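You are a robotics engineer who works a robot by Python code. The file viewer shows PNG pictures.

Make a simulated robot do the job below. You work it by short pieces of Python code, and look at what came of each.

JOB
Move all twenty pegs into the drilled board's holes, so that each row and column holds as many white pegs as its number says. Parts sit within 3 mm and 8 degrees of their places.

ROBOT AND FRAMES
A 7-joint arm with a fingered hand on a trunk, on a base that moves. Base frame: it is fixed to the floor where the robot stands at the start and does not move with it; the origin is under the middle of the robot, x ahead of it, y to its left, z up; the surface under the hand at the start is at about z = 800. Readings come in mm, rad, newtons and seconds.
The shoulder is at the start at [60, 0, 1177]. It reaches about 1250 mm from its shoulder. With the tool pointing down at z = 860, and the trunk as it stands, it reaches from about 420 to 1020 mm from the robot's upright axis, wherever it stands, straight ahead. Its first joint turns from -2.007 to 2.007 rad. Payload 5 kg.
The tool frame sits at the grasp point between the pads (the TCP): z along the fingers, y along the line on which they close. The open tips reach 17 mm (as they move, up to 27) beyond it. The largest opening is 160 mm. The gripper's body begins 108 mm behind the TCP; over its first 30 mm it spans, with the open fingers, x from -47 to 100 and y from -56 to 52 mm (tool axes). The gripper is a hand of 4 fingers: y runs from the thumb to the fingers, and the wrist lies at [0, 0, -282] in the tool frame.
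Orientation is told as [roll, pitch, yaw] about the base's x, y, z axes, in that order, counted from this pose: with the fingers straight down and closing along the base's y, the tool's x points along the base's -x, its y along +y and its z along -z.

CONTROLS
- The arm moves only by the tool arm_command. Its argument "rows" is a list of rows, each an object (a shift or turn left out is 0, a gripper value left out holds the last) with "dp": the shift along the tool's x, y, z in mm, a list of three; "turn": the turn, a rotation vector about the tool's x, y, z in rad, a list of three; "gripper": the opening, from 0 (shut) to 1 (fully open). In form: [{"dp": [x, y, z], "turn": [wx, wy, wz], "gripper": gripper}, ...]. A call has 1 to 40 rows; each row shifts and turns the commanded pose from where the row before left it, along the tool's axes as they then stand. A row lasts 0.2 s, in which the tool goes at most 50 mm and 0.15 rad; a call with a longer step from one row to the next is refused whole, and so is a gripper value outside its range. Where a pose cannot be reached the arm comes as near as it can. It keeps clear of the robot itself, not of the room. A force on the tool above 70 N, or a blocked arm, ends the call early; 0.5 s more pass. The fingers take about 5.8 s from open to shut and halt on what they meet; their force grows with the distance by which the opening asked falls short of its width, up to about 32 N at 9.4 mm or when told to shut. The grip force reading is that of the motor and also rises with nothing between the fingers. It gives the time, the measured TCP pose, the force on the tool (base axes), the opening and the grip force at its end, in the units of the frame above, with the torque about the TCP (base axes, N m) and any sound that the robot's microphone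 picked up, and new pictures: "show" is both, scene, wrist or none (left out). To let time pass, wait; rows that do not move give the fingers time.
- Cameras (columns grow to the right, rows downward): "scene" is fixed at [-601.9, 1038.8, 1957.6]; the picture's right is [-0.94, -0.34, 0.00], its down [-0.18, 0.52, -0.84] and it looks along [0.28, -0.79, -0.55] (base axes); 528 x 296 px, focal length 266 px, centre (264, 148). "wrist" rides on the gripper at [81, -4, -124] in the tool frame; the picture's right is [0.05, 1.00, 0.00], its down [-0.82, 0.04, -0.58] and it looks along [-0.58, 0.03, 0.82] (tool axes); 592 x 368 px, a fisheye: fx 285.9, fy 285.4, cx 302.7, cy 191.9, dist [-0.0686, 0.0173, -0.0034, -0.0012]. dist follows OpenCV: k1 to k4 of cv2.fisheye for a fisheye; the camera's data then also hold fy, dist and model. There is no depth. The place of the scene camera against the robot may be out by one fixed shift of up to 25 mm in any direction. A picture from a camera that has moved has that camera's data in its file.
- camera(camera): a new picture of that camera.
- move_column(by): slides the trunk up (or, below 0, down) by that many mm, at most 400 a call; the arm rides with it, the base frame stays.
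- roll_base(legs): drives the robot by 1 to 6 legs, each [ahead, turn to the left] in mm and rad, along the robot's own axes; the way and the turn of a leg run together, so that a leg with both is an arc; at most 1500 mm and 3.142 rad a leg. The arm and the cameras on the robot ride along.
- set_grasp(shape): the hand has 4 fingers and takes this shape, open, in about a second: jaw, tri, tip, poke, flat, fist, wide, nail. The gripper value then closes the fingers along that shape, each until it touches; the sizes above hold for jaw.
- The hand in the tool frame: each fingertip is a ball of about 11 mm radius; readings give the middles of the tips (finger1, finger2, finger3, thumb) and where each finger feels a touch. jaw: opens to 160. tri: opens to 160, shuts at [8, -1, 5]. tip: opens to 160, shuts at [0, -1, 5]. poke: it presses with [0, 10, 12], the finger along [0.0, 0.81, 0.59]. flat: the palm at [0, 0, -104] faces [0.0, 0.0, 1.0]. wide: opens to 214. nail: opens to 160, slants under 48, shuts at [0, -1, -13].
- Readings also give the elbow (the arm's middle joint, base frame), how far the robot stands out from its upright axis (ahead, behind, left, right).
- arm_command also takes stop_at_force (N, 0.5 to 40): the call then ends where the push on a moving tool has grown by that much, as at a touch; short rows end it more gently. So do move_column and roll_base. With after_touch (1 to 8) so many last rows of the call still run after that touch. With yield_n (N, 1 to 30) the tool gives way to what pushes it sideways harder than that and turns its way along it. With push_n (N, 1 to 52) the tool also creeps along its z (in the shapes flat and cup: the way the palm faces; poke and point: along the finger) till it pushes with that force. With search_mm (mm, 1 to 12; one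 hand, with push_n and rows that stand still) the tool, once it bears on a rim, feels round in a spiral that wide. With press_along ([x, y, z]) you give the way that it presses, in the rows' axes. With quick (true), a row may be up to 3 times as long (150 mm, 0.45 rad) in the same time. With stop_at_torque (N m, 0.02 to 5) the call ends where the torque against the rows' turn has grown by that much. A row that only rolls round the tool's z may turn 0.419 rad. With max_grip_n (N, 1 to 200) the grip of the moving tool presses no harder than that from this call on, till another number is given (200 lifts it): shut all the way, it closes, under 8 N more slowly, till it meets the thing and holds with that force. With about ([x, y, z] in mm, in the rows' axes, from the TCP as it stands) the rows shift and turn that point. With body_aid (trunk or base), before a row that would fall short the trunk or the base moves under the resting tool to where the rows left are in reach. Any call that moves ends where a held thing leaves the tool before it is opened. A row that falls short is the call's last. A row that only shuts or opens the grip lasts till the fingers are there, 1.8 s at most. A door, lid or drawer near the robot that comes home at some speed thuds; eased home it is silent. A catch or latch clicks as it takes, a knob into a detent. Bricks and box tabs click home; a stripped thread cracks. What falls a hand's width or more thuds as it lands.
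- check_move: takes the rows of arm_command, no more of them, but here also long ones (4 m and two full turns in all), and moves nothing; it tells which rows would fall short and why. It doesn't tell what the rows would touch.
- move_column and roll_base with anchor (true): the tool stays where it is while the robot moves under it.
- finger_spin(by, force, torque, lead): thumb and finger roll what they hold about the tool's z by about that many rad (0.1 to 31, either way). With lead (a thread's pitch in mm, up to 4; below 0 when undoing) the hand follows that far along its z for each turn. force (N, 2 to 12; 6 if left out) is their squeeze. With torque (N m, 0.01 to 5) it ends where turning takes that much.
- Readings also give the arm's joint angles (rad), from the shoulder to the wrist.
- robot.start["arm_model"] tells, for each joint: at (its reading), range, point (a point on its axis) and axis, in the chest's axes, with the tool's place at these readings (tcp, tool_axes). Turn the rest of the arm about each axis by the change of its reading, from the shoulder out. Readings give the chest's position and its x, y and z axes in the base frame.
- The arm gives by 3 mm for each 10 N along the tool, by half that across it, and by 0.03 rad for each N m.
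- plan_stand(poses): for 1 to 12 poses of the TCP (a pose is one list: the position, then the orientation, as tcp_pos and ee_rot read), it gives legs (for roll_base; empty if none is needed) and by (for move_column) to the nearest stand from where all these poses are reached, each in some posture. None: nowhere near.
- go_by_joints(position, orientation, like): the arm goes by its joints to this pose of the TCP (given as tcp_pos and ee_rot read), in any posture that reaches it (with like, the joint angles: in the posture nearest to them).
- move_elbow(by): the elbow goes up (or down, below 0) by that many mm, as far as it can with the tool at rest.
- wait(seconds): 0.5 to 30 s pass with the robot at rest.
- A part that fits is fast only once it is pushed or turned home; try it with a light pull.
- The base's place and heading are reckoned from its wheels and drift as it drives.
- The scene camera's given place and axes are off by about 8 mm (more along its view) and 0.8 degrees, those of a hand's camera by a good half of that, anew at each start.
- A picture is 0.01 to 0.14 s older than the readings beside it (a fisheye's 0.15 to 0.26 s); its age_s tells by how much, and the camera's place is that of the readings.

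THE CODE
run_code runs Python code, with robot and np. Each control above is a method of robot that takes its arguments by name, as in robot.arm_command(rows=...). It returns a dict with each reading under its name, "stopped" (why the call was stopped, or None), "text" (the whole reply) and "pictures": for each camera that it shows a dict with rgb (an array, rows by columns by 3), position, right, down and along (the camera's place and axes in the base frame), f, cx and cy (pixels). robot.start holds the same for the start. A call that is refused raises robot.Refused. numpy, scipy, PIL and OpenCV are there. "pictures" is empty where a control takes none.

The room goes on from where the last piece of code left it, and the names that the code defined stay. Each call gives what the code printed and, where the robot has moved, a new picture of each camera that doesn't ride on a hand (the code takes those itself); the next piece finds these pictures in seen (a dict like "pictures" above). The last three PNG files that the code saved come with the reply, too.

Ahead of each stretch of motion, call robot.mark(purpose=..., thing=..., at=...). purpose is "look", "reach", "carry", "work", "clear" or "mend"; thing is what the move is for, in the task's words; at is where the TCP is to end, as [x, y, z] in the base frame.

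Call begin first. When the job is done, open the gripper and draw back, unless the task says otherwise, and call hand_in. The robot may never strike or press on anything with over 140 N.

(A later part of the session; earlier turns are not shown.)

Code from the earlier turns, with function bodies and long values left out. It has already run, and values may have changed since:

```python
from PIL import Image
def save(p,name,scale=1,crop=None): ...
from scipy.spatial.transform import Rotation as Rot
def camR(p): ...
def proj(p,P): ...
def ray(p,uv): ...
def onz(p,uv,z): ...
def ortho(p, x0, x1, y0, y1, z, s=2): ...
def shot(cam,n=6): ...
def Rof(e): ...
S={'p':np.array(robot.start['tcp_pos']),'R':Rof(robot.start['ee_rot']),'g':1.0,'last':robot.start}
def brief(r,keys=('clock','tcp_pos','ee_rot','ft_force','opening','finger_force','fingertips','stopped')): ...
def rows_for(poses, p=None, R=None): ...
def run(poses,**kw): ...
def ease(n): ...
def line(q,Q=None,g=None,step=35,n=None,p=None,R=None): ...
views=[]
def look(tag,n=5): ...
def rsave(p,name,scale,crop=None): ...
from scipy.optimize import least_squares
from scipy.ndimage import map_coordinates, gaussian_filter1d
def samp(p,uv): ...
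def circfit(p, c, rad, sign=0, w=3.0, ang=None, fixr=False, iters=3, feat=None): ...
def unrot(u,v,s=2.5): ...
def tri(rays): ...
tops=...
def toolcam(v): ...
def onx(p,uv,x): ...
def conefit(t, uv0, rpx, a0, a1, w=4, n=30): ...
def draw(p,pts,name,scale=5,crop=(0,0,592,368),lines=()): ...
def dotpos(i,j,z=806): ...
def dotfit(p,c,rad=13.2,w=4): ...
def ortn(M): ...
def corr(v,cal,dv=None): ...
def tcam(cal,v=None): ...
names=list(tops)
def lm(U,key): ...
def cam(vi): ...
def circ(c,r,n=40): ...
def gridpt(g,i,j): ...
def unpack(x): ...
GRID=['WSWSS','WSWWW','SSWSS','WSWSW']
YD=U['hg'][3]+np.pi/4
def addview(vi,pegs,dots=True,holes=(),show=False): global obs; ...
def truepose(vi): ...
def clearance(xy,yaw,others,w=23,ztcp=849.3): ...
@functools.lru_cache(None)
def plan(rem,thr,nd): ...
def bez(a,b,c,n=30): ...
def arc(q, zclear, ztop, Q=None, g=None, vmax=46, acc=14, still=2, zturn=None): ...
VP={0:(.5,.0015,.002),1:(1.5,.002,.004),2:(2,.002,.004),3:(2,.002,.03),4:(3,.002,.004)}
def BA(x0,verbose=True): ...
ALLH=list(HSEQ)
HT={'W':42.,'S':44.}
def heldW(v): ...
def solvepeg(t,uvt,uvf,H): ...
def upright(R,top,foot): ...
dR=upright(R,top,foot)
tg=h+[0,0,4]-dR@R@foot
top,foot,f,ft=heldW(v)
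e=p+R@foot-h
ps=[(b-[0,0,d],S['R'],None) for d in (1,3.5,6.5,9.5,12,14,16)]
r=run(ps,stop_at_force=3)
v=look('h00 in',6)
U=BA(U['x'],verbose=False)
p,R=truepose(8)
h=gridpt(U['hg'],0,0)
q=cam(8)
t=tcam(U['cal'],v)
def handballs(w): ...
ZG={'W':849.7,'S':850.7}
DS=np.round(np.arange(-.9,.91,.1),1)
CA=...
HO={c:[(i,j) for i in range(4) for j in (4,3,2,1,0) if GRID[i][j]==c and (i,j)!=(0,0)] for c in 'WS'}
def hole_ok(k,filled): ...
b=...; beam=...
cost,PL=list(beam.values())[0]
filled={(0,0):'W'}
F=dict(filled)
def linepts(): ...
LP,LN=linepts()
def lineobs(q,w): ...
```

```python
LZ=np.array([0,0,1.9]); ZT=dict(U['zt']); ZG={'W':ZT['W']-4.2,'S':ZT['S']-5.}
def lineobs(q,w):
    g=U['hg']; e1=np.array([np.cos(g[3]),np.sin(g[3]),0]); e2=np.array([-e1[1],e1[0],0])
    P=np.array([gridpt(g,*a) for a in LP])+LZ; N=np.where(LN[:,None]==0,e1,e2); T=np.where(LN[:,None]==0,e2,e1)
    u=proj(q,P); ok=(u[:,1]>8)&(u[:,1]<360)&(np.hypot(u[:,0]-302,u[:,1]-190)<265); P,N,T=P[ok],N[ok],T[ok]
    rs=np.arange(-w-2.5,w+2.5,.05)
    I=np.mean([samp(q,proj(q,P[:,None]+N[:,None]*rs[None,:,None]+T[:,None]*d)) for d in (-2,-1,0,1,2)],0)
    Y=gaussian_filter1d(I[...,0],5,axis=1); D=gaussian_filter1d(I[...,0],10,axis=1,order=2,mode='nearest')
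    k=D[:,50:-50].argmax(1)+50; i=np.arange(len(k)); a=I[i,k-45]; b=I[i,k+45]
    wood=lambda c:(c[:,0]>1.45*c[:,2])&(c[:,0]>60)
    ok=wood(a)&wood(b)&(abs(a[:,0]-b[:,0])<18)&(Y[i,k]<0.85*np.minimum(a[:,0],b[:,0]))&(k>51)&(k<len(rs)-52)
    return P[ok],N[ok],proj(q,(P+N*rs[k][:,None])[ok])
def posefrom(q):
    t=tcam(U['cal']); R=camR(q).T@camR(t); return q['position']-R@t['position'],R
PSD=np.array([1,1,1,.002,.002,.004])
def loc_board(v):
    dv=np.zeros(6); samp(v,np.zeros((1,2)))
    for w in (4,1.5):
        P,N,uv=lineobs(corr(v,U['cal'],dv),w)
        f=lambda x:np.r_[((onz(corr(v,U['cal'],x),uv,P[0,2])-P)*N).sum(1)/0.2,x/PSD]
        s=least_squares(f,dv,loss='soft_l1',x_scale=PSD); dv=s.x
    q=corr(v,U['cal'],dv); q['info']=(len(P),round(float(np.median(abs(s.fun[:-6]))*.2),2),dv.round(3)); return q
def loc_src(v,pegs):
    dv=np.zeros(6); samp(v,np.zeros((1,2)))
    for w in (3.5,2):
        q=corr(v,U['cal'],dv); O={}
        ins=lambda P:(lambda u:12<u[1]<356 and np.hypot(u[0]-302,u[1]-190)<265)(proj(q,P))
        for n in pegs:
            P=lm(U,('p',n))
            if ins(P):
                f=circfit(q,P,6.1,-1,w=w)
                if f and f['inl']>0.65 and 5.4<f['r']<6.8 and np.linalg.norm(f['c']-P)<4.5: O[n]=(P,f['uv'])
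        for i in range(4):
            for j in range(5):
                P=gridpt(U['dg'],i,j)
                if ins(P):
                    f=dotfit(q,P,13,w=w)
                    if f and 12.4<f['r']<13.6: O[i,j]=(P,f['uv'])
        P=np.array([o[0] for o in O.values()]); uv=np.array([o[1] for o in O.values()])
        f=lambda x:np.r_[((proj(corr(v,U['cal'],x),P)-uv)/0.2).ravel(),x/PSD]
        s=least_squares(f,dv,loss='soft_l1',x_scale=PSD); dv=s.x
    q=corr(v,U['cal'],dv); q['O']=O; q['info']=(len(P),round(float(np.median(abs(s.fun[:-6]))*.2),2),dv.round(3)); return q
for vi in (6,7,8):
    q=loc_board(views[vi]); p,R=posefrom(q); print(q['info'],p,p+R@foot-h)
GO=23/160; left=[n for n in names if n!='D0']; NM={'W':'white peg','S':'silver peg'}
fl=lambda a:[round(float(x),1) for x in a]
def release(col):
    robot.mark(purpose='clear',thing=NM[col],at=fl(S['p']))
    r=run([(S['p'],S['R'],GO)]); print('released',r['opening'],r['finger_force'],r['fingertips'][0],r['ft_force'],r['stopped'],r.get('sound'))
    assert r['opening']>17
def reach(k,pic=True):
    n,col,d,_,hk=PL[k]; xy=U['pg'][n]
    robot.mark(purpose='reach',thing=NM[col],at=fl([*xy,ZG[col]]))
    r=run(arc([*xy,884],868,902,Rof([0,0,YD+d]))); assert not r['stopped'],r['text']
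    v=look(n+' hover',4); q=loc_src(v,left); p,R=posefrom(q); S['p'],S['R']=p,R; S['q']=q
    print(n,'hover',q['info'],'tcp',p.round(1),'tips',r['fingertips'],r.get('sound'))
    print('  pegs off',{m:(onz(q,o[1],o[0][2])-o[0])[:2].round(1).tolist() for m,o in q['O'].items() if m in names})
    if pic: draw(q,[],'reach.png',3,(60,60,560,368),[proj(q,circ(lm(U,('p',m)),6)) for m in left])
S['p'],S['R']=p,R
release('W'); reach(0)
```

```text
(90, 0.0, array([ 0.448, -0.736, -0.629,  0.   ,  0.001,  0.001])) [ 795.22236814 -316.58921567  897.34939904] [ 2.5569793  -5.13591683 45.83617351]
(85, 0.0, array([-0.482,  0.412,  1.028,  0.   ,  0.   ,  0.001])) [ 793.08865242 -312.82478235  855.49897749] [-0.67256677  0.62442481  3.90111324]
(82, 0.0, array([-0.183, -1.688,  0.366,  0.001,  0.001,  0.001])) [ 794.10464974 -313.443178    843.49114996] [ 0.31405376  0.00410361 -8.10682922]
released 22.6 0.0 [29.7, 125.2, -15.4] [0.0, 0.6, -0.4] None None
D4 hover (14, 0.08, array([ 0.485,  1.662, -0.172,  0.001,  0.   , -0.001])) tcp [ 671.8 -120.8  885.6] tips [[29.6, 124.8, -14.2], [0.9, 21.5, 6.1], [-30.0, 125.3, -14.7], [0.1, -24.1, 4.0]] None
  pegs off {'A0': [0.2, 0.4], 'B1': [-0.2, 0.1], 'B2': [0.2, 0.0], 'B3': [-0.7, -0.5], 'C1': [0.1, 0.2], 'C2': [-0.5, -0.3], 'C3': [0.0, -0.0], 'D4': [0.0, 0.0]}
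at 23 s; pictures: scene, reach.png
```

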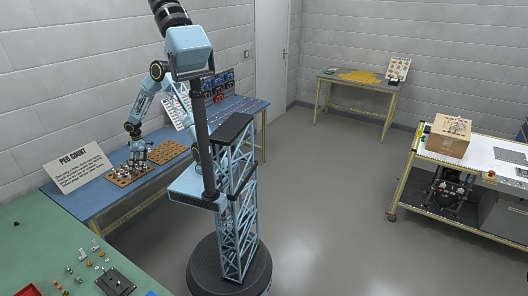

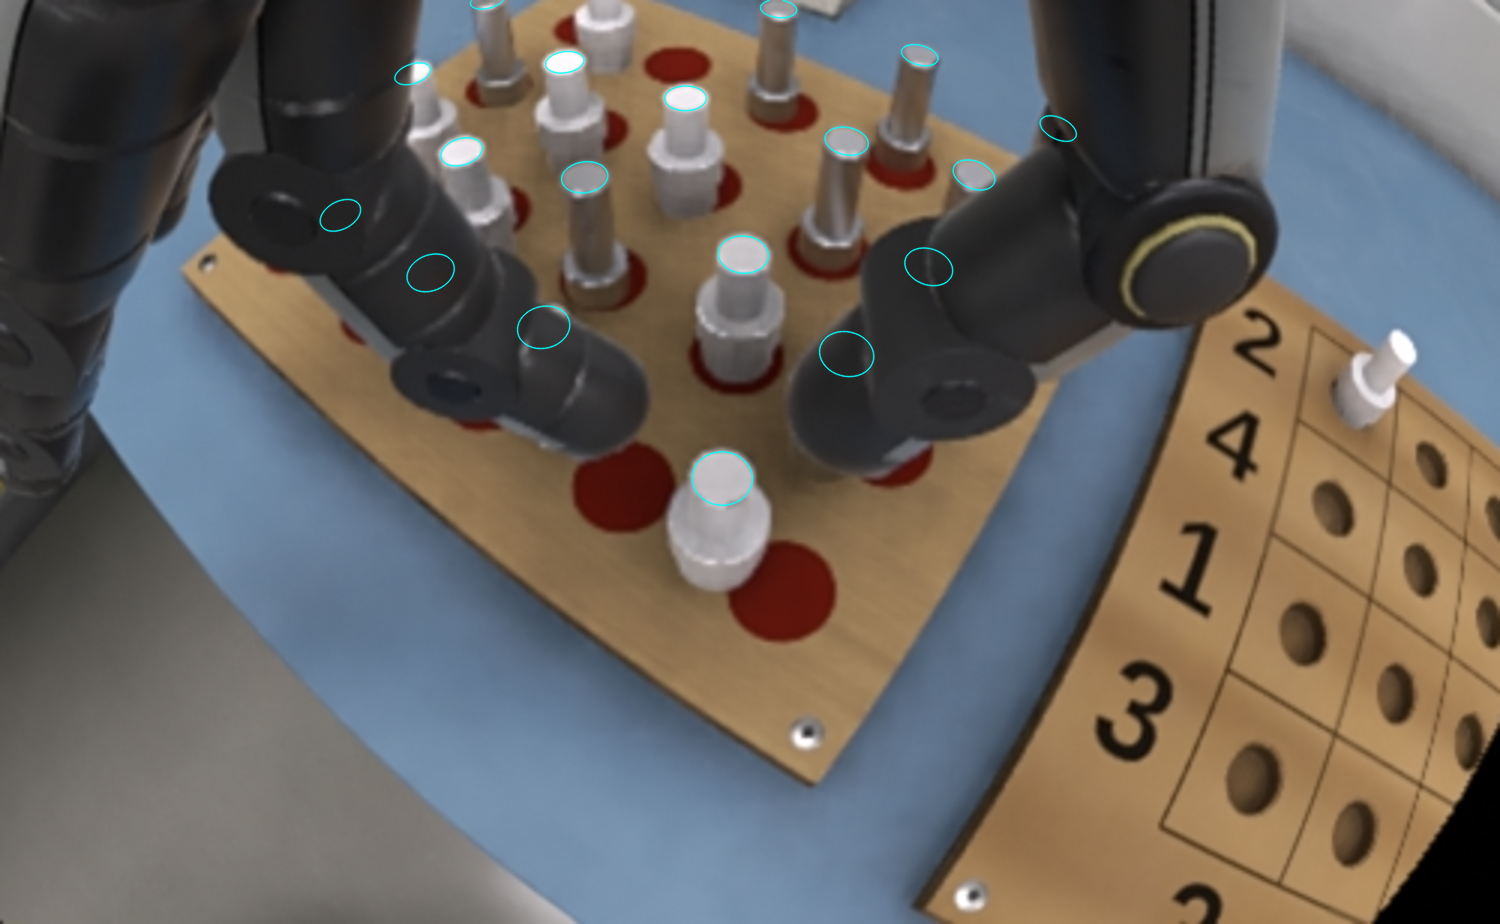

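```python
def arc(q,zclear,ztop,Q=None,g=None,vmax=46,acc=14,still=2,zend=None):
    p=S['p']; R=S['R']; q=np.array(q,float); Q=R if Q is None else Q
    d=np.r_[q[:2]-p[:2],0]; D=np.linalg.norm(d); u=d/D
    a=np.r_[p[:2],zclear]; b=np.r_[p[:2],ztop]; c=b+u*min(55,D*.4); e=np.r_[q[:2],ztop]
    if zend is None: P=np.vstack([p,bez(a,b,c),bez(c,e-u*min(25,D*.2),q,60)[1:]])
    else: P=np.vstack([p,bez(a,b,c),bez(e-u*min(55,D*.4),e,np.r_[q[:2],zend]),q])
    s=np.r_[0,np.cumsum(np.linalg.norm(np.diff(P,axis=0),axis=1))]; n=2; rv=Rot.from_matrix(R.T@Q).as_rotvec()
    while True:
        k=np.arange(n); st=np.minimum(vmax,np.minimum((k+.7)*acc,(n-k-.4)*acc))
        if st.sum()>=s[-1]:
            ss=np.cumsum(st)*s[-1]/st.sum(); k0=int((ss<s[1]).sum()); k1=n if zend is None else int((ss<s[-2]).sum())+1
            if np.linalg.norm(rv)/(k1-k0)<0.14: break
        n+=1
    fr=np.clip((np.arange(n)+1-k0)/(k1-k0),0,1)
    out=[(np.array([np.interp(x,s,P[:,i]) for i in range(3)]),R@Rot.from_rotvec(rv*f).as_matrix(),g) for x,f in zip(ss,fr)]
    return out+[out[-1]]*still
HELD={'W':(top.copy(),foot.copy()),'S':(top-[0,0,1],foot+[0,0,1])}
def pick(k):
    n,col,d,_,hk=PL[k]; q=S['q']; xy=U['pg'][n].copy()
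    assert n in q['O'],'peg not seen'
    m=onz(q,q['O'][n][1],ZT[col])[:2]; assert np.linalg.norm(m-xy)<2.5
    Q=Rof([0,0,YD+d]); tg=np.r_[m,ZG[col]]+Q@[0,0.4,0]
    r=run(line(tg,Q,n=3)); assert not r['stopped'] and abs(r['ft_force'][2])<3,r['text']
    r=run([(S['p'],S['R'],0.0)],max_grip_n=10); print(n,'shut',r['tcp_pos'],r['opening'],r['finger_force'],r['fingertips'],r['ft_force'])
    look(n+' shut',2)
    assert 5<r['opening']<13,r['text']
    left.remove(n)
def carry(k):
    n,col,d,_,hk=PL[k]; h=gridpt(U['hg'],*hk); tp,ft=HELD[col]; Q=Rof([0,0,YD]); Q=upright(Q,tp,ft)@Q
    tg=h+[0,0,9]-Q@ft; ps=arc(tg,888,917,Q,zend=884)
    c=robot.check_move(rows=rows_for(ps)[0])['text']; assert c.startswith('every row'),c
    robot.mark(purpose='carry',thing=NM[col],at=fl(tg-[0,0,17]))
    r=run(ps); assert not r['stopped'],r['text']
    print('at mouth',hk,r['opening'],r['finger_force'],r['ft_force'],r['joint angles'],r.get('sound'))
    look('mouth%d%d'%hk,5)
def measure(k,pic=True):
    n,col,d,_,hk=PL[k]; h=gridpt(U['hg'],*hk); v=views[-1]; q=loc_board(v); p,R=posefrom(q); S['p'],S['R']=p,R
    top,foot,f,ft=(heldW if col=='W' else heldS)(v); S['held']=(top,foot); e=p+R@foot-h; t=tcam(U['cal'],v)
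    print('  loc',q['info'],'top',top.round(2),'foot',foot.round(2),'fit',round(f['inl'],2),round(ft['inl'],2),'foot-hole',e.round(2),'axis',(R@(foot-top)).round(1))
    S['im']=draw(v,list(proj(t,f['E'])),'mouth.png' if pic else None,8,(255,165,345,255),[proj(t,circ(f['c'],f['r'])),proj(t,circ(ft['c'],ft['r'])),(proj(q,circ(h,10.3)),(255,0,255))])
    return q['info'][0]>15 and f['inl']>.7 and ft['inl']>.6 and np.linalg.norm(e[:2])<5 and 5<e[2]<13
pick(0); carry(0); print(measure(0))
```

```text
D4 shut [670.0, -121.5, 849.6] 8.9 8.3 [[29.9, 115.4, -6.0], [-0.6, 13.6, 5.8], [-30.2, 113.1, -6.9], [0.2, -17.5, 4.2]] [0.2, -0.3, 2.0]
at mouth (0, 2) 7.8 9.9 [-0.3, 0.5, 0.1] [0.803, 1.082, 0.501, 1.237, -0.494, 0.986, -2.374] None
  loc (142, 0.0, array([-0.817, -0.668, -0.28 ,  0.002,  0.002,  0.002])) top [ 0.07 -0.09 -5.49] foot [-0.19 -1.82 36.51] fit 1.0 0.96 foot-hole [-0.65 -1.98 11.93] axis [  0.2   0.7 -42. ]
True
at 28 s; pictures: scene, mouth.png
```

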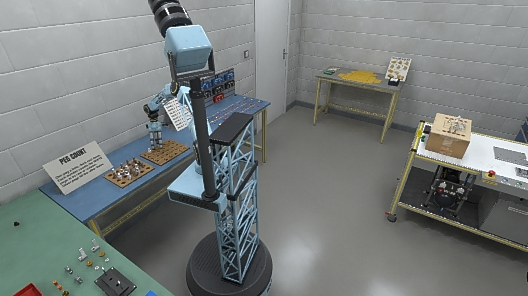

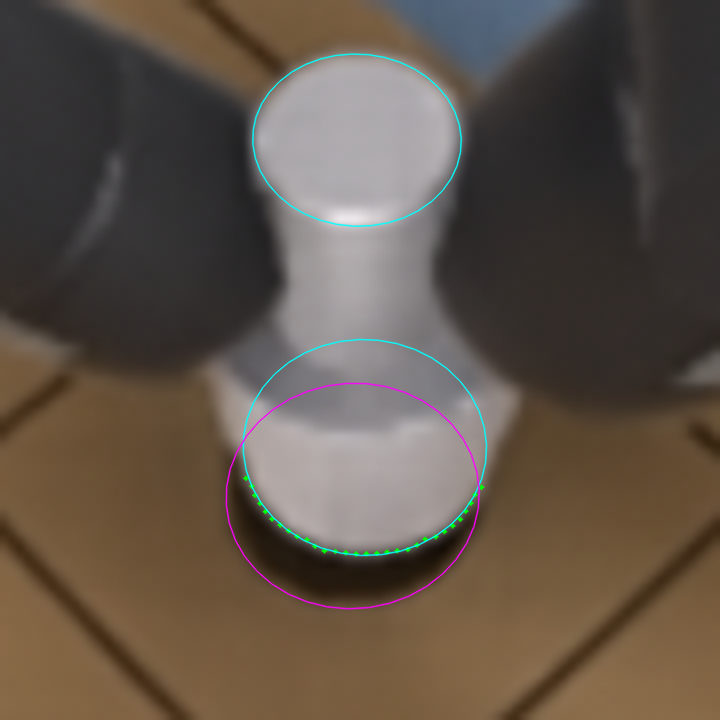

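```python
print(S['last']['touch'],ft['r'])
for vi,n in ((5,'D0'),(len(views)-2,'D4')):
    v=views[vi]; q=loc_src(v,left); p,R=posefrom(q); zf=(R.T@(np.r_[U['pg'][n],U['dg'][2]]-p))
    a,b,f,ft=heldW(v); t=tcam(U['cal'],v)
    print(v['tag'],q['info'],p.round(2),'orig foot in tool',zf.round(2),'seen',onz(t,ft['uv'],zf[2]-42).round(2),onz(t,f['uv'],zf[2]).round(2),ft['r'])
for vi in (7,len(views)-1):
    a,b,f,ft=heldW(views[vi]); print(ft['c'],ft['r'],f['c'])
ims=[draw(views[vi],[],None,6,(225,160,365,245)) for vi in (5,7,len(views)-2,len(views)-1)]
Image.fromarray(np.vstack([np.hstack(ims[:2]),np.hstack(ims[2:])])).save('a.png')
```

```text
[None, [0.3, 5.0, 6.0], None, [0.5, -6.8, 6.3]] 6.512342641503096
D0 shut (10, 0.04, array([-0.26 ,  0.281, -0.836, -0.   , -0.001,  0.002])) [715.45  44.95 849.29] orig foot in tool [-0.08 -0.47 38.02] seen [-0.06 -0.79 -3.98] [ 0.12 -1.64 38.02] 6.526873029635354
D4 shut (10, 0.15, array([ 0.276, -0.592, -0.858, -0.   ,  0.001,  0.   ])) [ 670.29 -121.82  848.76] orig foot in tool [-0.59 -1.41 37.49] seen [-0.9  -0.58 -4.51] [-0.92 -1.77 37.49] 6.593107303146432
[ 0.22906111 -0.10026556 -3.        ] 6.516358416904818 [ 0.40738192 -2.5280842  39.        ]
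[-1.63013918 -0.102778   -3.        ] 6.461537399187417 [-1.43925629 -1.85417353 39.        ]
at 28 s; pictures: a.png
```

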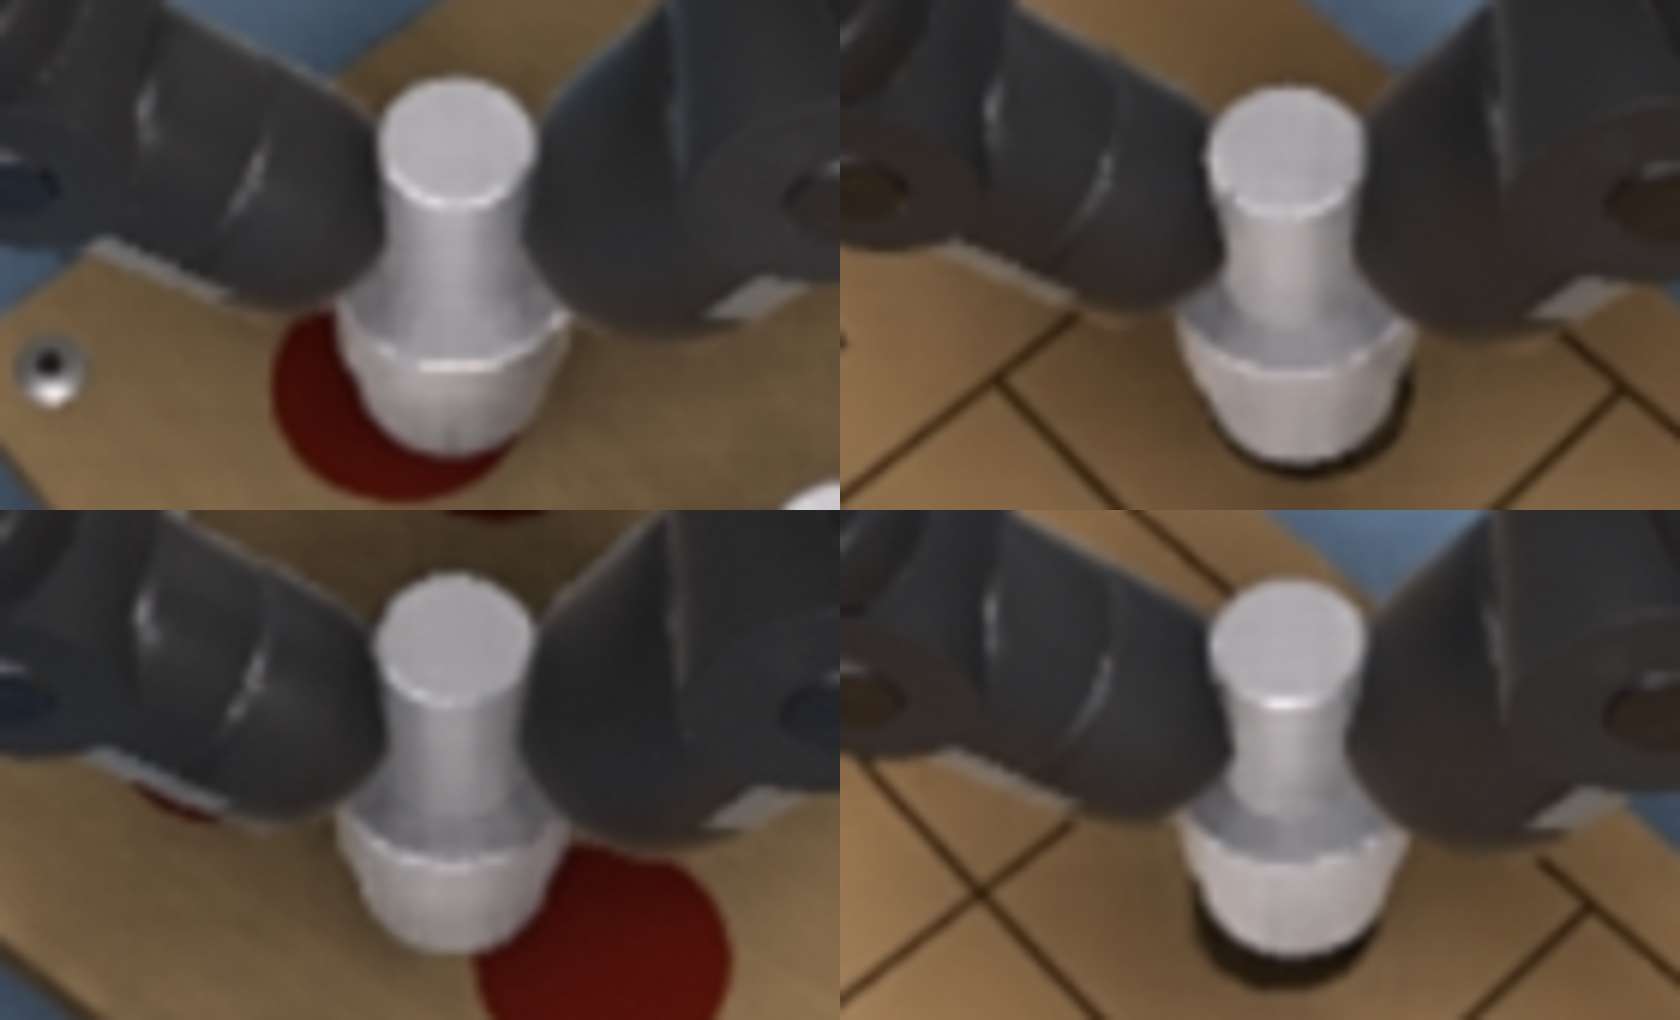

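```python
def heldW(v):
    t=tcam(U['cal'],v); zf=S['zf']
    f=circfit(t,[0.,-2,zf],9.45,w=3.5,ang=np.radians(np.linspace(-70,70,30)),fixr=True,feat=[0,0,-1],iters=4); ft=circfit(t,[0,0,zf-42],6.3,-1,w=3)
    return ft['c'],f['c'],f,ft
def pick(k):
    n,col,d,_,hk=PL[k]; q=S['q']; xy=U['pg'][n].copy()
    assert n in q['O'],'peg not seen'
    m=onz(q,q['O'][n][1],ZT[col])[:2]; assert np.linalg.norm(m-xy)<2.5
    Q=Rof([0,0,YD+d]); tg=np.r_[m,ZG[col]]+Q@[0.2,0.2,0]
    r=run(line(tg,Q,n=3)); assert not r['stopped'] and abs(r['ft_force'][2])<3,r['text']
    r=run([(S['p'],S['R'],0.0)],max_grip_n=10); print(n,'shut',r['tcp_pos'],r['opening'],r['finger_force'],r['ft_force'])
    S['vshut']=look(n+' shut',2)
    assert 5<r['opening']<13,r['text']
    left.remove(n)
def grasp_height(k):
    n=PL[k][0]; q=loc_src(S['vshut'],left); p,R=posefrom(q); z=R.T@(np.r_[U['pg'][n],U['dg'][2]]-p); S['zf']=z[2]+0.8
    print('  grasp',q['info'][:2],z.round(2))
DEPTH=7.6
def insert(k):
    n,col,d,_,hk=PL[k]; h=gridpt(U['hg'],*hk); top,foot=S['held']; R=S['R']; Q=upright(R,top,foot)@R
    z0=(S['p']+R@foot-h)[2]
    ps=[(h+[0,0,z]-Q@foot,Q,None) for z in (max(z0-3,5.5),3.5,0.5,-3,-6,-8,-9.5,-11,-12.5)]
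    r=run(ps,stop_at_force=3)
    v=look('in%d%d'%hk,3); q=loc_board(v); p,R=posefrom(q); S['p'],S['R']=p,R; t=tcam(U['cal'],v)
    ft=circfit(t,top,6.2,-1,w=3); e=p+R@foot-h; sl=ft['c']-top
    print('  in',hk,q['info'][:2],'foot-hole',e.round(2),'slip',sl.round(2),'F',r['ft_force'],(r['stopped'] or 'no stop')[:18],r.get('sound'))
    S['im2']=draw(v,[],None,8,(255,165,345,255),[proj(t,circ(top,6.3)),(proj(q,circ(h,10.3)),(255,0,255))])
    Image.fromarray(np.hstack([S['im'],S['im2']])).save('in.png')
    ok=e[2]<-6 and np.linalg.norm(sl)<1.5 and np.linalg.norm(e[:2])<2
    if ok: filled[hk]=col
    return ok
grasp_height(0); assert measure(0,False)
if insert(0): release('W'); reach(1)
```

```text
Traceback (most recent call last):
  File "code29", line 33, in <module>
    grasp_height(0); assert measure(0,False)
    ~~~~~~~~~~~~^^^
  File "code29", line 17, in grasp_height
    n=PL[k][0]; q=loc_src(S['vshut'],left); p,R=posefrom(q); z=R.T@(np.r_[U['pg'][n],U['dg'][2]]-p); S['zf']=z[2]+0.8
                          ~^^^^^^^^^
KeyError: 'vshut'
at 28 s; pictures: none, as the robot has not moved
```

```python
S['vshut']=views[-2]
grasp_height(0); assert measure(0,False)
if insert(0): release('W'); reach(1)
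```

```text
grasp (10, 0.15) [-0.59 -1.41 37.49]
  loc (142, 0.0, array([-0.817, -0.668, -0.28 ,  0.002,  0.002,  0.002])) top [-1.14 -0.1  -3.71] foot [-1.13 -1.84 38.29] fit 1.0 0.96 foot-hole [ 0.12 -1.41 10.16] axis [ -0.    0.6 -42. ]
  in (0, 2) (133, 0.01) foot-hole [-0.3   0.38 -7.1 ] slip [-0.02 -0.01  0.  ] F [0.7, -0.4, 1.4] stopped in row 7:  None
released 23.4 0.0 [29.2, 123.6, -13.9] [-0.7, 1.2, 0.1] None None
D3 hover (18, 0.08, array([-0.861, -1.529,  1.094,  0.003,  0.002,  0.006])) tcp [692.2 -71.2 885.3] tips [[29.5, 124.1, -15.4], [0.2, 23.2, 5.5], [-30.7, 124.5, -15.2], [-0.9, -24.6, 3.7]] None
  pegs off {'A2': [0.1, 0.0], 'B3': [0.1, 0.3], 'B4': [-0.3, -0.2], 'B5': [0.0, -0.3], 'C0': [-0.2, -0.4], 'C1': [0.1, 0.2], 'C3': [0.4, 0.2], 'D1': [0.0, 0.1], 'D2': [0.0, -0.5], 'D3': [-0.0, 0.0]}
at 35 s; pictures: scene, in.png, reach.png
```

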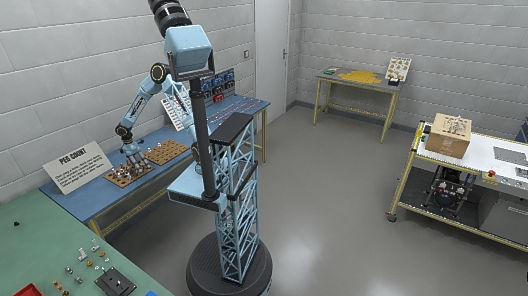

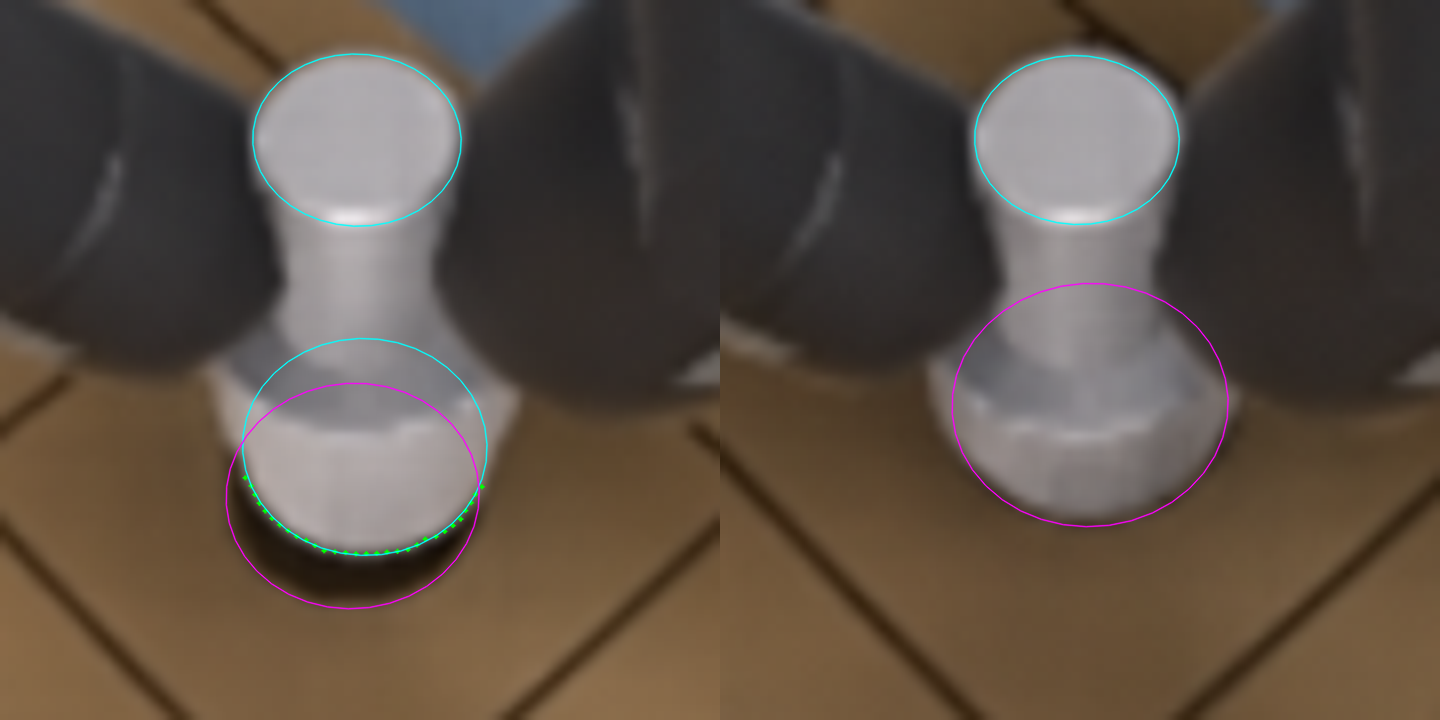

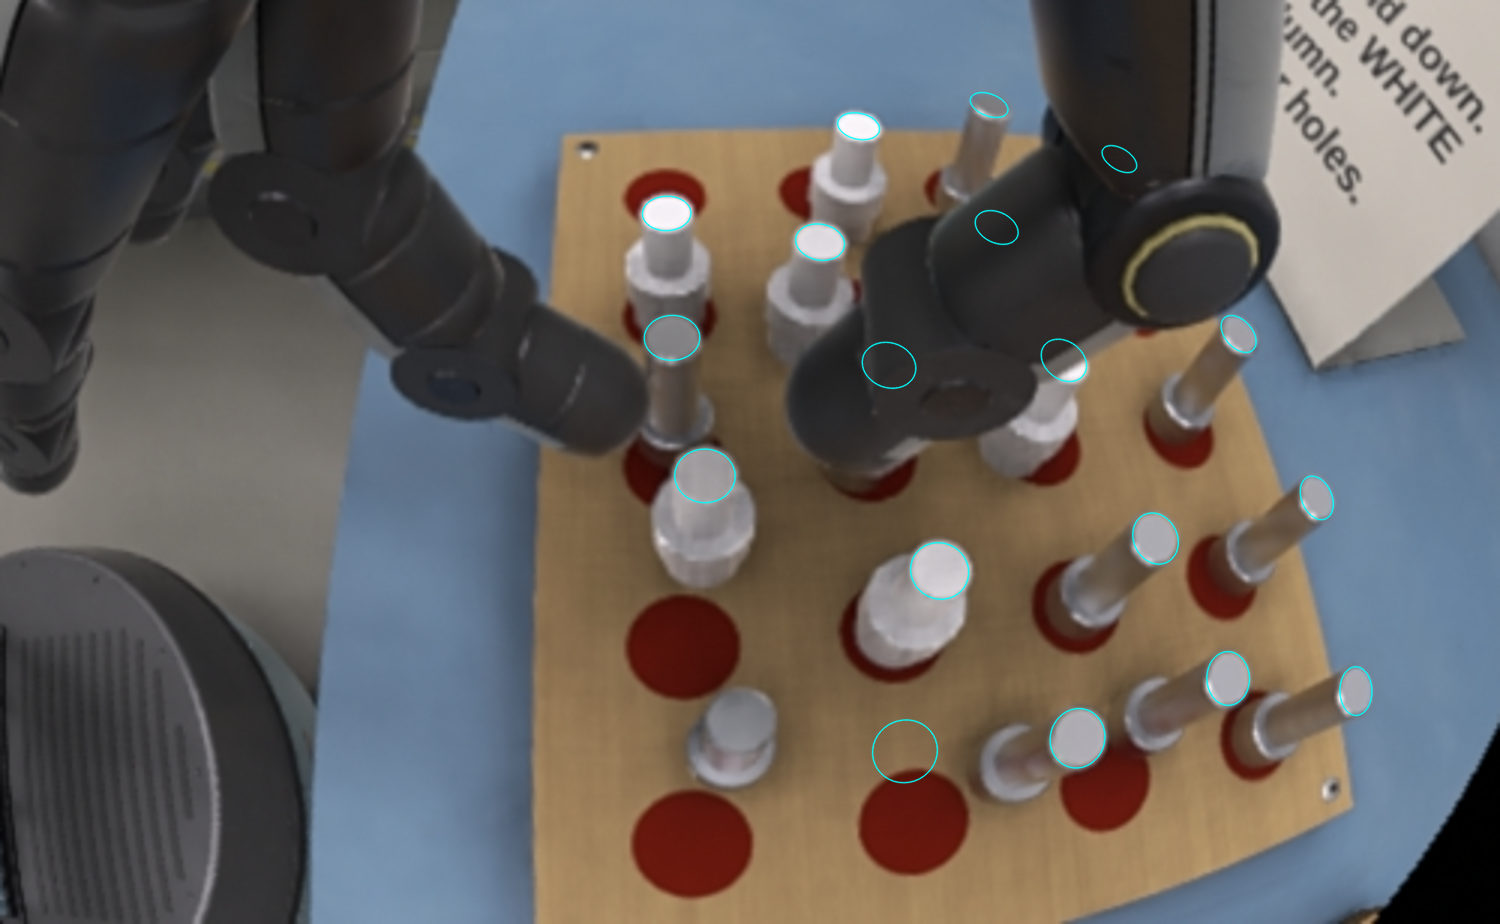

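```python
print([(i,v['tag']) for i,v in enumerate(views)])
q=S['q']; uv=np.array([591-(60+(743+.5)/3-.5),367-(60+(720+.5)/3-.5)])
f=circfit(q,onz(q,uv,ZT['S']),6,-1,w=2); print(f['c'],f['r'],f['inl'],U['pg']['C4'],f['c'][:2]-U['pg']['C4'],U['pg']['D4'])
ims=[]
for vi in (9,10,11,12):
    qq=corr(views[vi],U['cal']); ims.append(draw(qq,[],None,2,(0,100,480,368),[proj(qq,circ(lm(U,('p','C4')),6)),(proj(qq,circ(f['c'],6)),(255,0,255))]))
Image.fromarray(np.vstack([np.hstack(ims[:2]),np.hstack(ims[2:])])).save('a.png')
draw(q,[],'b.png',10,(260,250,440,340),[proj(q,circ(f['c'],6)),proj(q,circ(f['c']-[0,0,34],9))]);
```

```text
[(0, 'start'), (1, 'over source'), (2, 'D0 above'), (3, 'D0 hover'), (4, 'D0 down'), (5, 'D0 shut'), (6, 'h00 hover'), (7, 'h00 mouth'), (8, 'h00 in'), (9, 'D4 hover'), (10, 'D4 shut'), (11, 'mouth02'), (12, 'in02'), (13, 'D3 hover')]
[ 682.91785524 -121.33188516  855.58092481] 6.039990034260049 0.8333333333333334 [ 708.68136012 -136.6748458 ] [-25.76350488  15.34296064] [ 671.43756085 -122.7896233 ]
at 35 s; pictures: a.png, b.png
```

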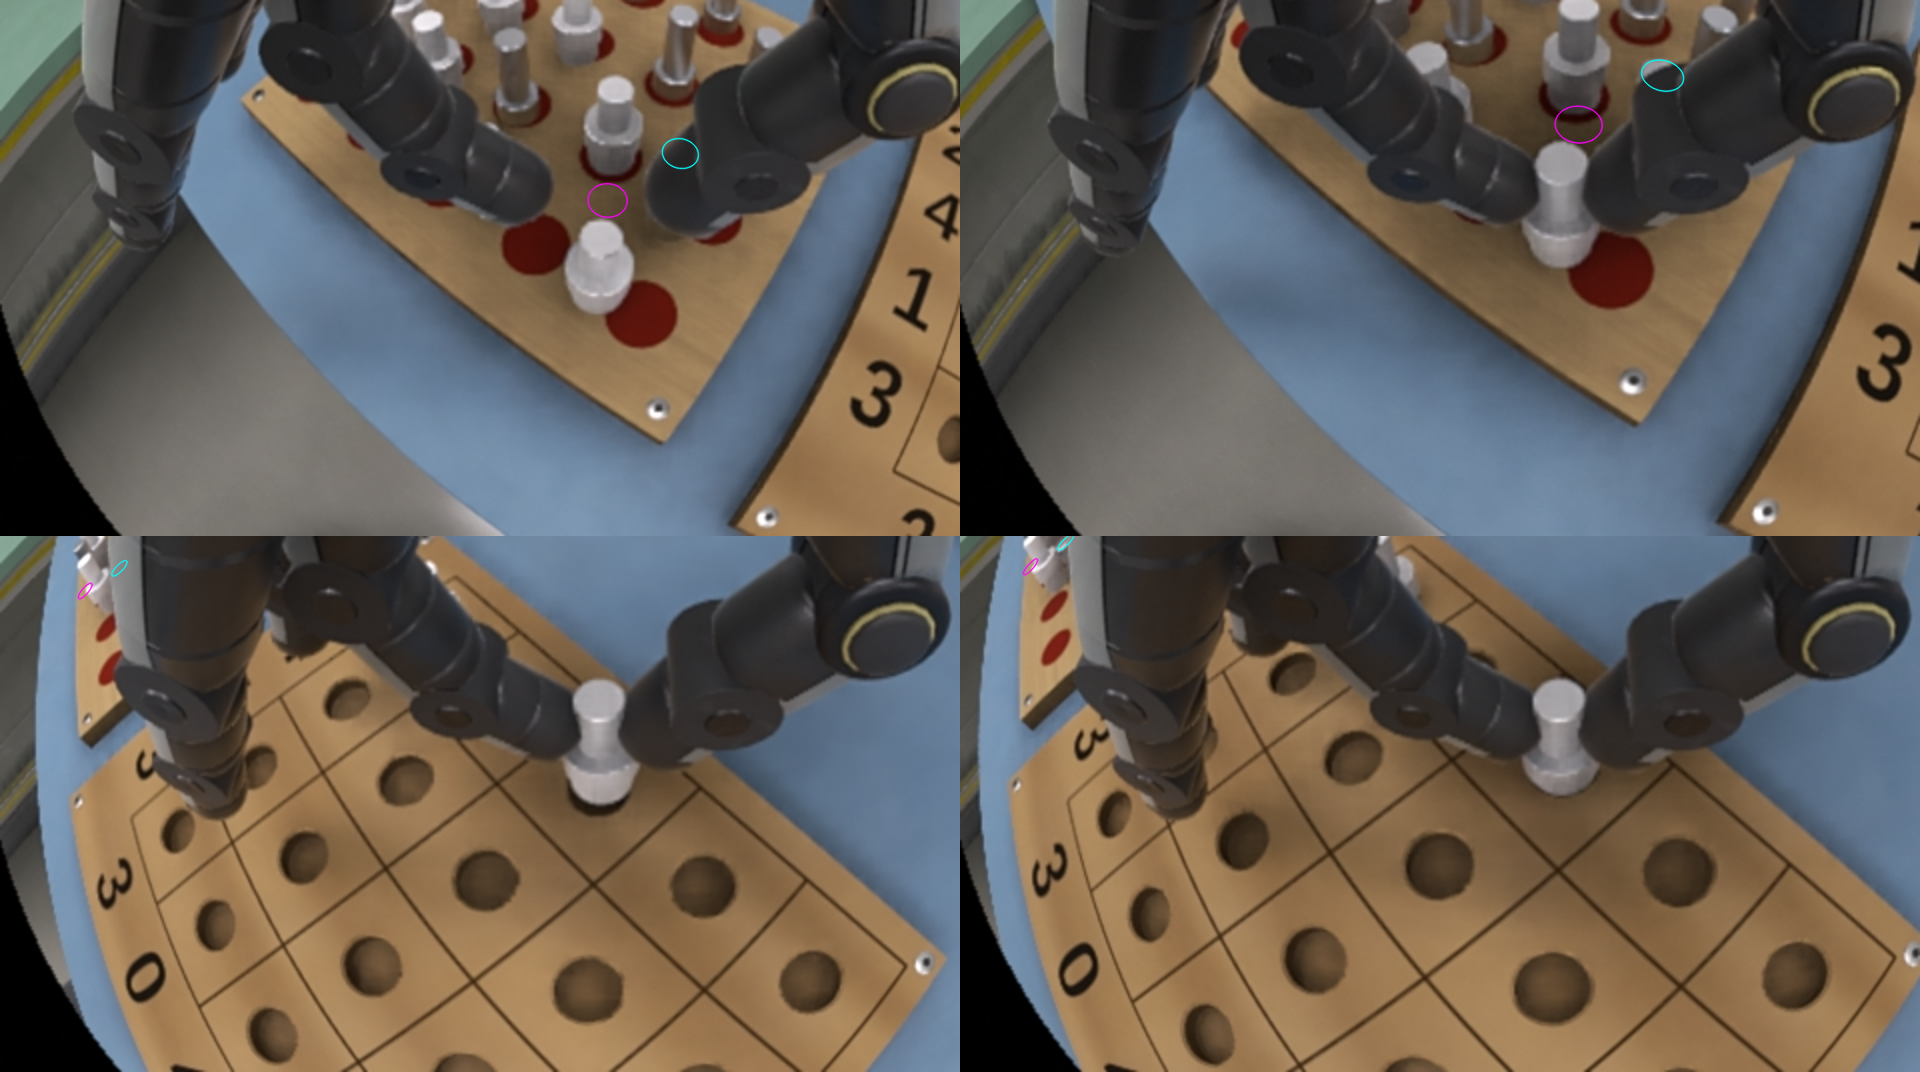

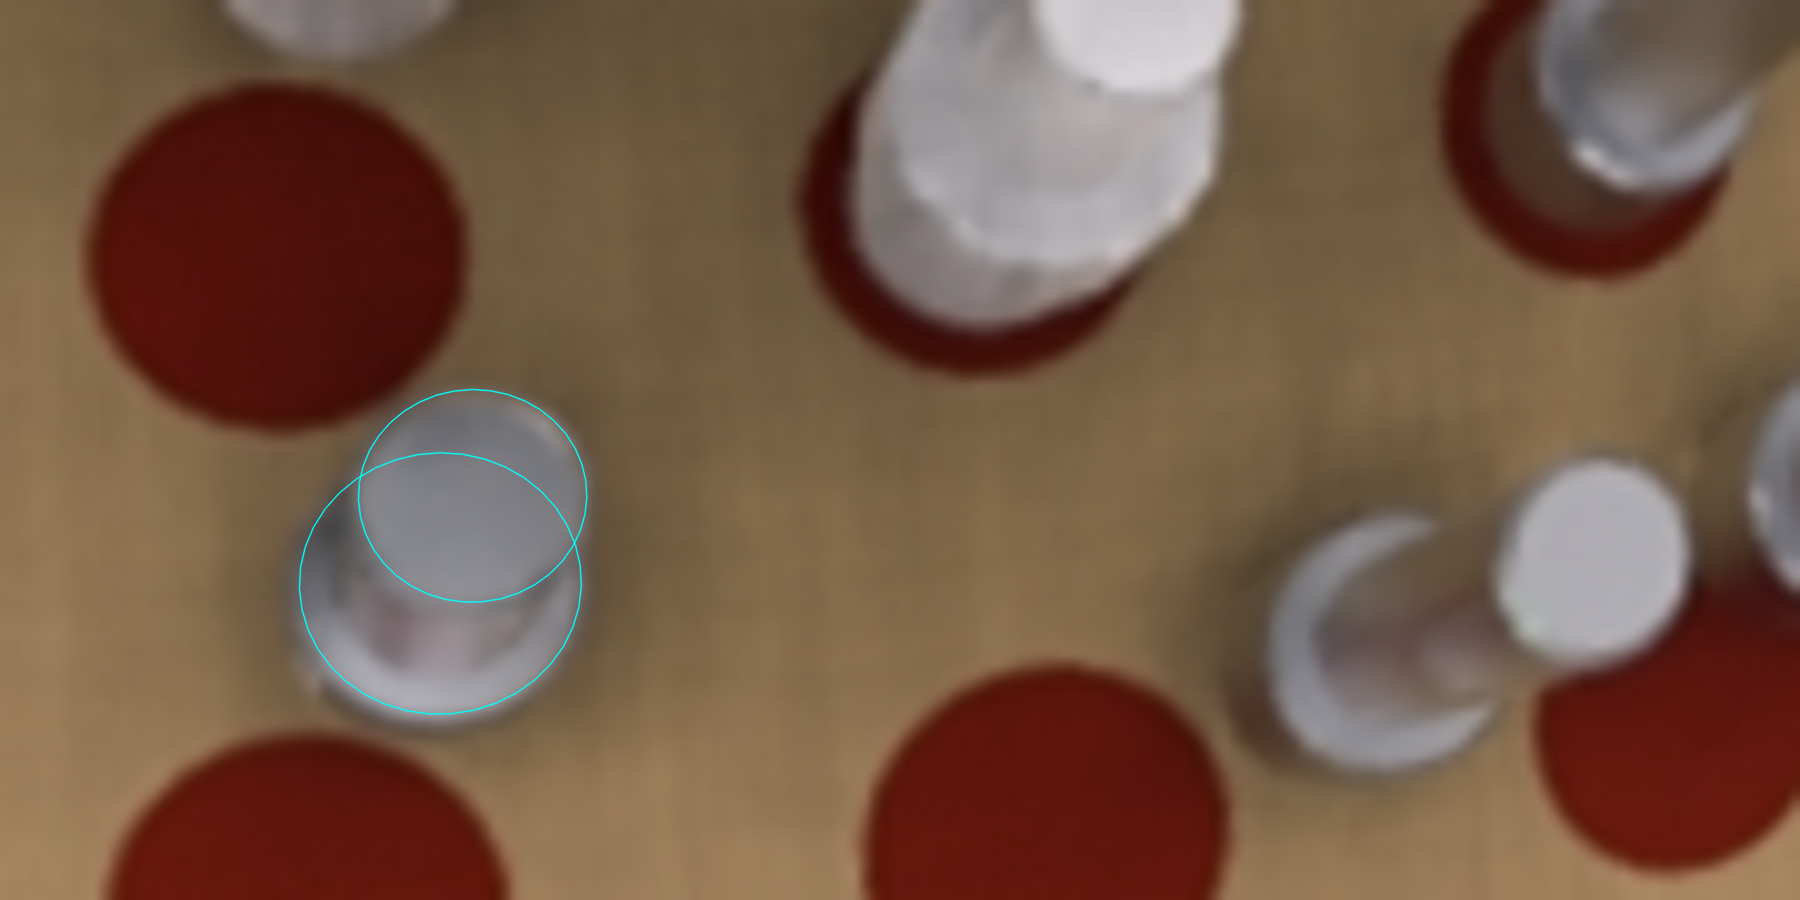

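```python
U['pg']['C4']=f['c'][:2].copy()
def replan(k0,keepfirst=True):
    global PL
    ids=[names.index(n) for n in left]
    CA={a:np.array([[clearance(U['pg'][names[a]],YD+d,[(U['pg'][m],tops[m][0])],ztcp=ZG[tops[names[a]][0]]) if (m!=names[a] and m in left) else 99 for m in names] for d in DS]) for a in ids}
    beam={frozenset(ids):(0,())}
    for k in range(len(ids)):
        nb={}
        for rem,(cost,seq) in beam.items():
            idx=list(rem); fi={s[4] for s in seq}|set(filled)
            nx={c:next((h for h in HO[c] if h not in fi and hole_ok(h,fi)),None) for c in 'WS'}
            for a in ([names.index(PL[k0][0])] if k==0 and keepfirst else idx):
                col=tops[names[a]][0]
                if nx[col] is None: continue
                c=CA[a][:,idx].min(1); cc=np.maximum(0,11-c)**2/4+np.abs(DS)*2; b=cc.argmin()
                if k==0 and keepfirst: b=np.abs(DS-PL[k0][2]).argmin()
                tot=cost+cc[b]+(0.002*np.linalg.norm(U['pg'][names[a]]-U['pg'][seq[-1][0]]) if seq else 0); key=rem-{a}
                if key not in nb or nb[key][0]>tot: nb[key]=(tot,seq+((names[a],col,float(DS[b]),round(float(c[b]),1),nx[col]),))
        beam=dict(sorted(nb.items(),key=lambda kv:kv[1][0])[:2000])
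    PL=tuple(PL[:k0])+list(beam.values())[0][1]
    for i,p_ in enumerate(PL[k0:]): print(k0+i,p_)
replan(1)
HELD['W']=(np.array([-.2,-.1,-3.3]),np.array([-.2,-2.1,38.7]))
def cycle(k):
    pick(k); carry(k); grasp_height(k)
    if not measure(k): print('CHECK mouth'); return
    if not insert(k): print('CHECK insert'); return
    release(PL[k][1])
    if k+1<len(PL): reach(k+1)
cycle(1)
```

```text
1 ('D3', 'W', 0.7, 8.1, (1, 4))
2 ('D2', 'S', -0.0, 8.7, (0, 4))
3 ('D1', 'W', -0.5, 10.7, (1, 3))
4 ('C1', 'W', 0.3, 10.0, (1, 2))
5 ('C2', 'S', -0.0, 11.9, (0, 3))
6 ('B1', 'W', 0.5, 12.7, (1, 0))
7 ('A0', 'W', -0.4, 11.2, (2, 2))
8 ('B0', 'S', -0.0, 15.9, (0, 1))
9 ('C0', 'W', -0.0, 41.8, (3, 4))
10 ('A1', 'S', -0.0, 13.6, (1, 1))
11 ('B2', 'W', -0.0, 10.6, (3, 0))
12 ('C4', 'S', -0.0, 23.7, (2, 4))
13 ('C3', 'W', -0.9, 8.4, (3, 2))
14 ('B5', 'S', -0.0, 11.3, (2, 3))
15 ('A3', 'S', -0.3, 10.5, (2, 1))
16 ('B4', 'S', 0.5, 12.3, (2, 0))
17 ('B3', 'S', -0.0, 21.6, (3, 3))
18 ('A2', 'S', -0.0, 99.0, (3, 1))
D3 shut [688.8, -70.5, 848.8] 11.4 7.8 [-0.5, -0.4, 0.7]
at mouth (1, 4) 8.4 9.5 [0.1, 0.4, 0.7] [0.92, 1.066, 0.48, 1.276, -0.487, 0.963, -2.496] None
  grasp (15, 0.15) [ 0.43 -0.79 37.68]
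  loc (111, 0.01, array([ 0.237, -0.802,  0.495, -0.004,  0.   , -0.   ])) top [ 0.57 -0.26 -3.52] foot [ 0.73 -2.49 38.48] fit 1.0 0.94 foot-hole [ 1.62 -0.57  4.66] axis [ -0.    0.2 -42.1]
CHECK mouth
at 41 s; pictures: scene, mouth.png
```

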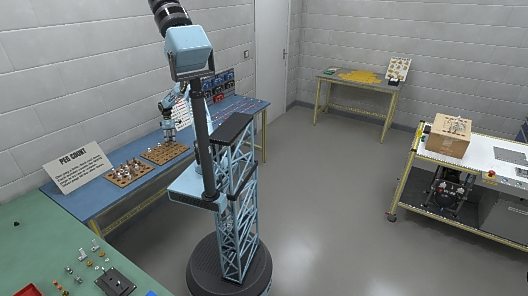

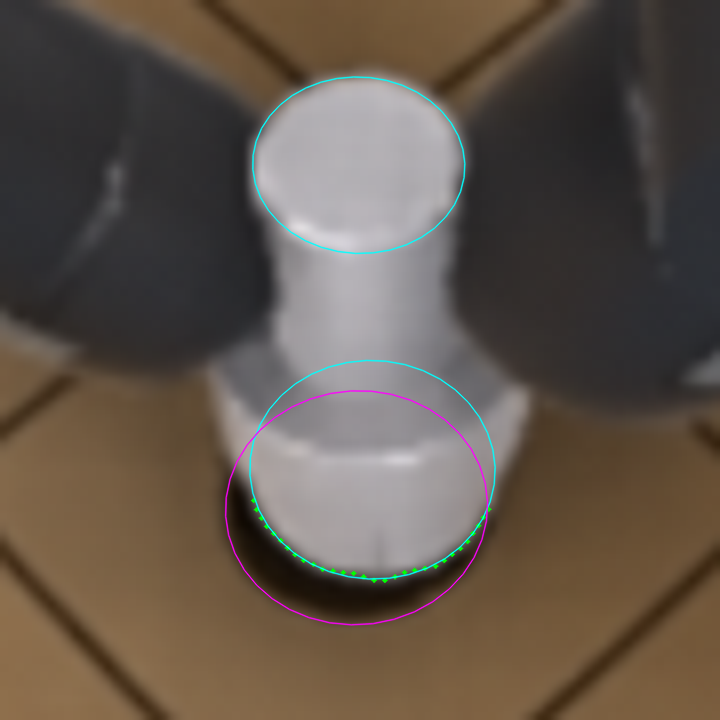

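```python
Q=Rof([0,0,YD]); Q=upright(Q,*HELD['W'])@Q; print('true vs planned turn',Rot.from_matrix(S['R']@Q.T).as_rotvec())
def sync(p,R,gain=0.2):
    d=Rot.from_matrix(R@S['R'].T).as_rotvec(); S['dr']=d; S['dp']=p-S['p']
    S['R']=Rot.from_rotvec(d*gain).as_matrix()@S['R']; S['p']=p; S['Rt']=R
    return 'dp %s dr %s'%(S['dp'].round(1),(d*1000).round(0))
def reach(k,pic=True):
    n,col,d,_,hk=PL[k]; xy=U['pg'][n]
    robot.mark(purpose='reach',thing=NM[col],at=fl([*xy,ZG[col]]))
    r=run(arc([*xy,886],868,904,Rof([0,0,YD+d]))); assert not r['stopped'],r['text']
    v=look(n+' hover',4); q=loc_src(v,left); p,R=posefrom(q); s=sync(p,R); S['q']=q
    print(n,'hover',q['info'][:2],s,r['opening'],r.get('sound'))
    print('  pegs off',{m:(onz(q,o[1],o[0][2])-o[0])[:2].round(1).tolist() for m,o in q['O'].items() if m in names})
    if pic: draw(q,[],'reach.png',2,(0,0,592,368),[proj(q,circ(lm(U,('p',m)),6)) for m in left]+[(proj(q,circ(gridpt(U['hg'],*h)+[0,0,HT[c]-7.5],6)),(255,0,255)) for h,c in filled.items()])
def measure(k,pic=True):
    n,col,d,_,hk=PL[k]; h=gridpt(U['hg'],*hk); v=views[-1]; q=loc_board(v); p,R=posefrom(q); s=sync(p,R)
    top,foot,f,ft=(heldW if col=='W' else heldS)(v); S['held']=(top,foot); e=p+R@foot-h; t=tcam(U['cal'],v)
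    print('  loc',q['info'][:2],s,'top',top.round(2),'foot',foot.round(2),'fit',round(f['inl'],2),round(ft['inl'],2),'foot-hole',e.round(2),'axis',(R@(foot-top)).round(1))
    S['im']=draw(v,list(proj(t,f['E'])),'in.png' if pic else None,8,(255,165,345,255),[proj(t,circ(foot,9.3)),proj(t,circ(ft['c'],ft['r'])),(proj(q,circ(h,10.3)),(255,0,255))])
    return q['info'][0]>15 and f['inl']>.7 and ft['inl']>.6 and np.linalg.norm(e[:2])<5 and 4<e[2]<14
def insert(k):
    n,col,d,_,hk=PL[k]; h=gridpt(U['hg'],*hk); top,foot=S['held']; R=S['Rt']; dR=upright(R,top,foot)
    if Rot.from_matrix(dR).magnitude()<0.02: dR=np.eye(3)
    z0=(S['p']+R@foot-h)[2]
    zs=[min(z0,max(z0-3,5.5)),3.5,0.5,-3,-6,-8,-9.5,-11,-12.5]
    r=run([(h+[0,0,z]-dR@R@foot,dR@S['R'],None) for z in zs],stop_at_force=3) if False else None
    Qc=dR@S['R']; r=run([(h+[0,0,z]-dR@R@foot,Qc,None) for z in zs],stop_at_force=3); S['R']=Qc
    v=look('in%d%d'%hk,3); q=loc_board(v); p,R=posefrom(q); sync(p,R); t=tcam(U['cal'],v)
    ft=circfit(t,top,6.2,-1,w=3); e=p+R@foot-h; sl=ft['c']-top
    print('  in',hk,q['info'][:2],'foot-hole',e.round(2),'slip',sl.round(2),'F',r['ft_force'],(r['stopped'] or 'no stop')[:18],r.get('sound'))
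    S['im2']=draw(v,[],None,8,(255,165,345,255),[proj(t,circ(top,6.3)),(proj(q,circ(h,10.3)),(255,0,255))])
    Image.fromarray(np.hstack([S['im'],S['im2']])).resize((1080,540)).save('in.png')
    ok=e[2]<-6 and np.linalg.norm(sl)<1.5 and np.linalg.norm(e[:2])<2
    if ok: filled[hk]=col
    return ok
S['Rt']=S['R']
if insert(1): release('W'); reach(2)
```

```text
true vs planned turn [0.01077903 0.00078767 0.00698863]
  in (1, 4) (101, 0.03) foot-hole [ 0.54 -0.35 -7.56] slip [-0.12  0.2   0.  ] F [-0.4, 0.3, 1.5] stopped in row 8:  None
released 24.3 0.0 [30.3, 121.4, -11.7] [-0.5, 0.7, 0.1] None None
D2 hover (17, 0.11) dp [-2.5  1.9 -0.8] dr [-9.  3. -3.] 24.2 None
  pegs off {'A0': [-0.2, -0.1], 'B1': [-0.0, -0.1], 'B3': [-0.6, 0.6], 'B4': [0.1, -0.1], 'C0': [-0.0, 0.1], 'C1': [0.2, 0.1], 'C3': [0.2, -0.1], 'C4': [-0.3, -0.1], 'D2': [-0.3, -0.2]}
at 48 s; pictures: scene, in.png, reach.png
```

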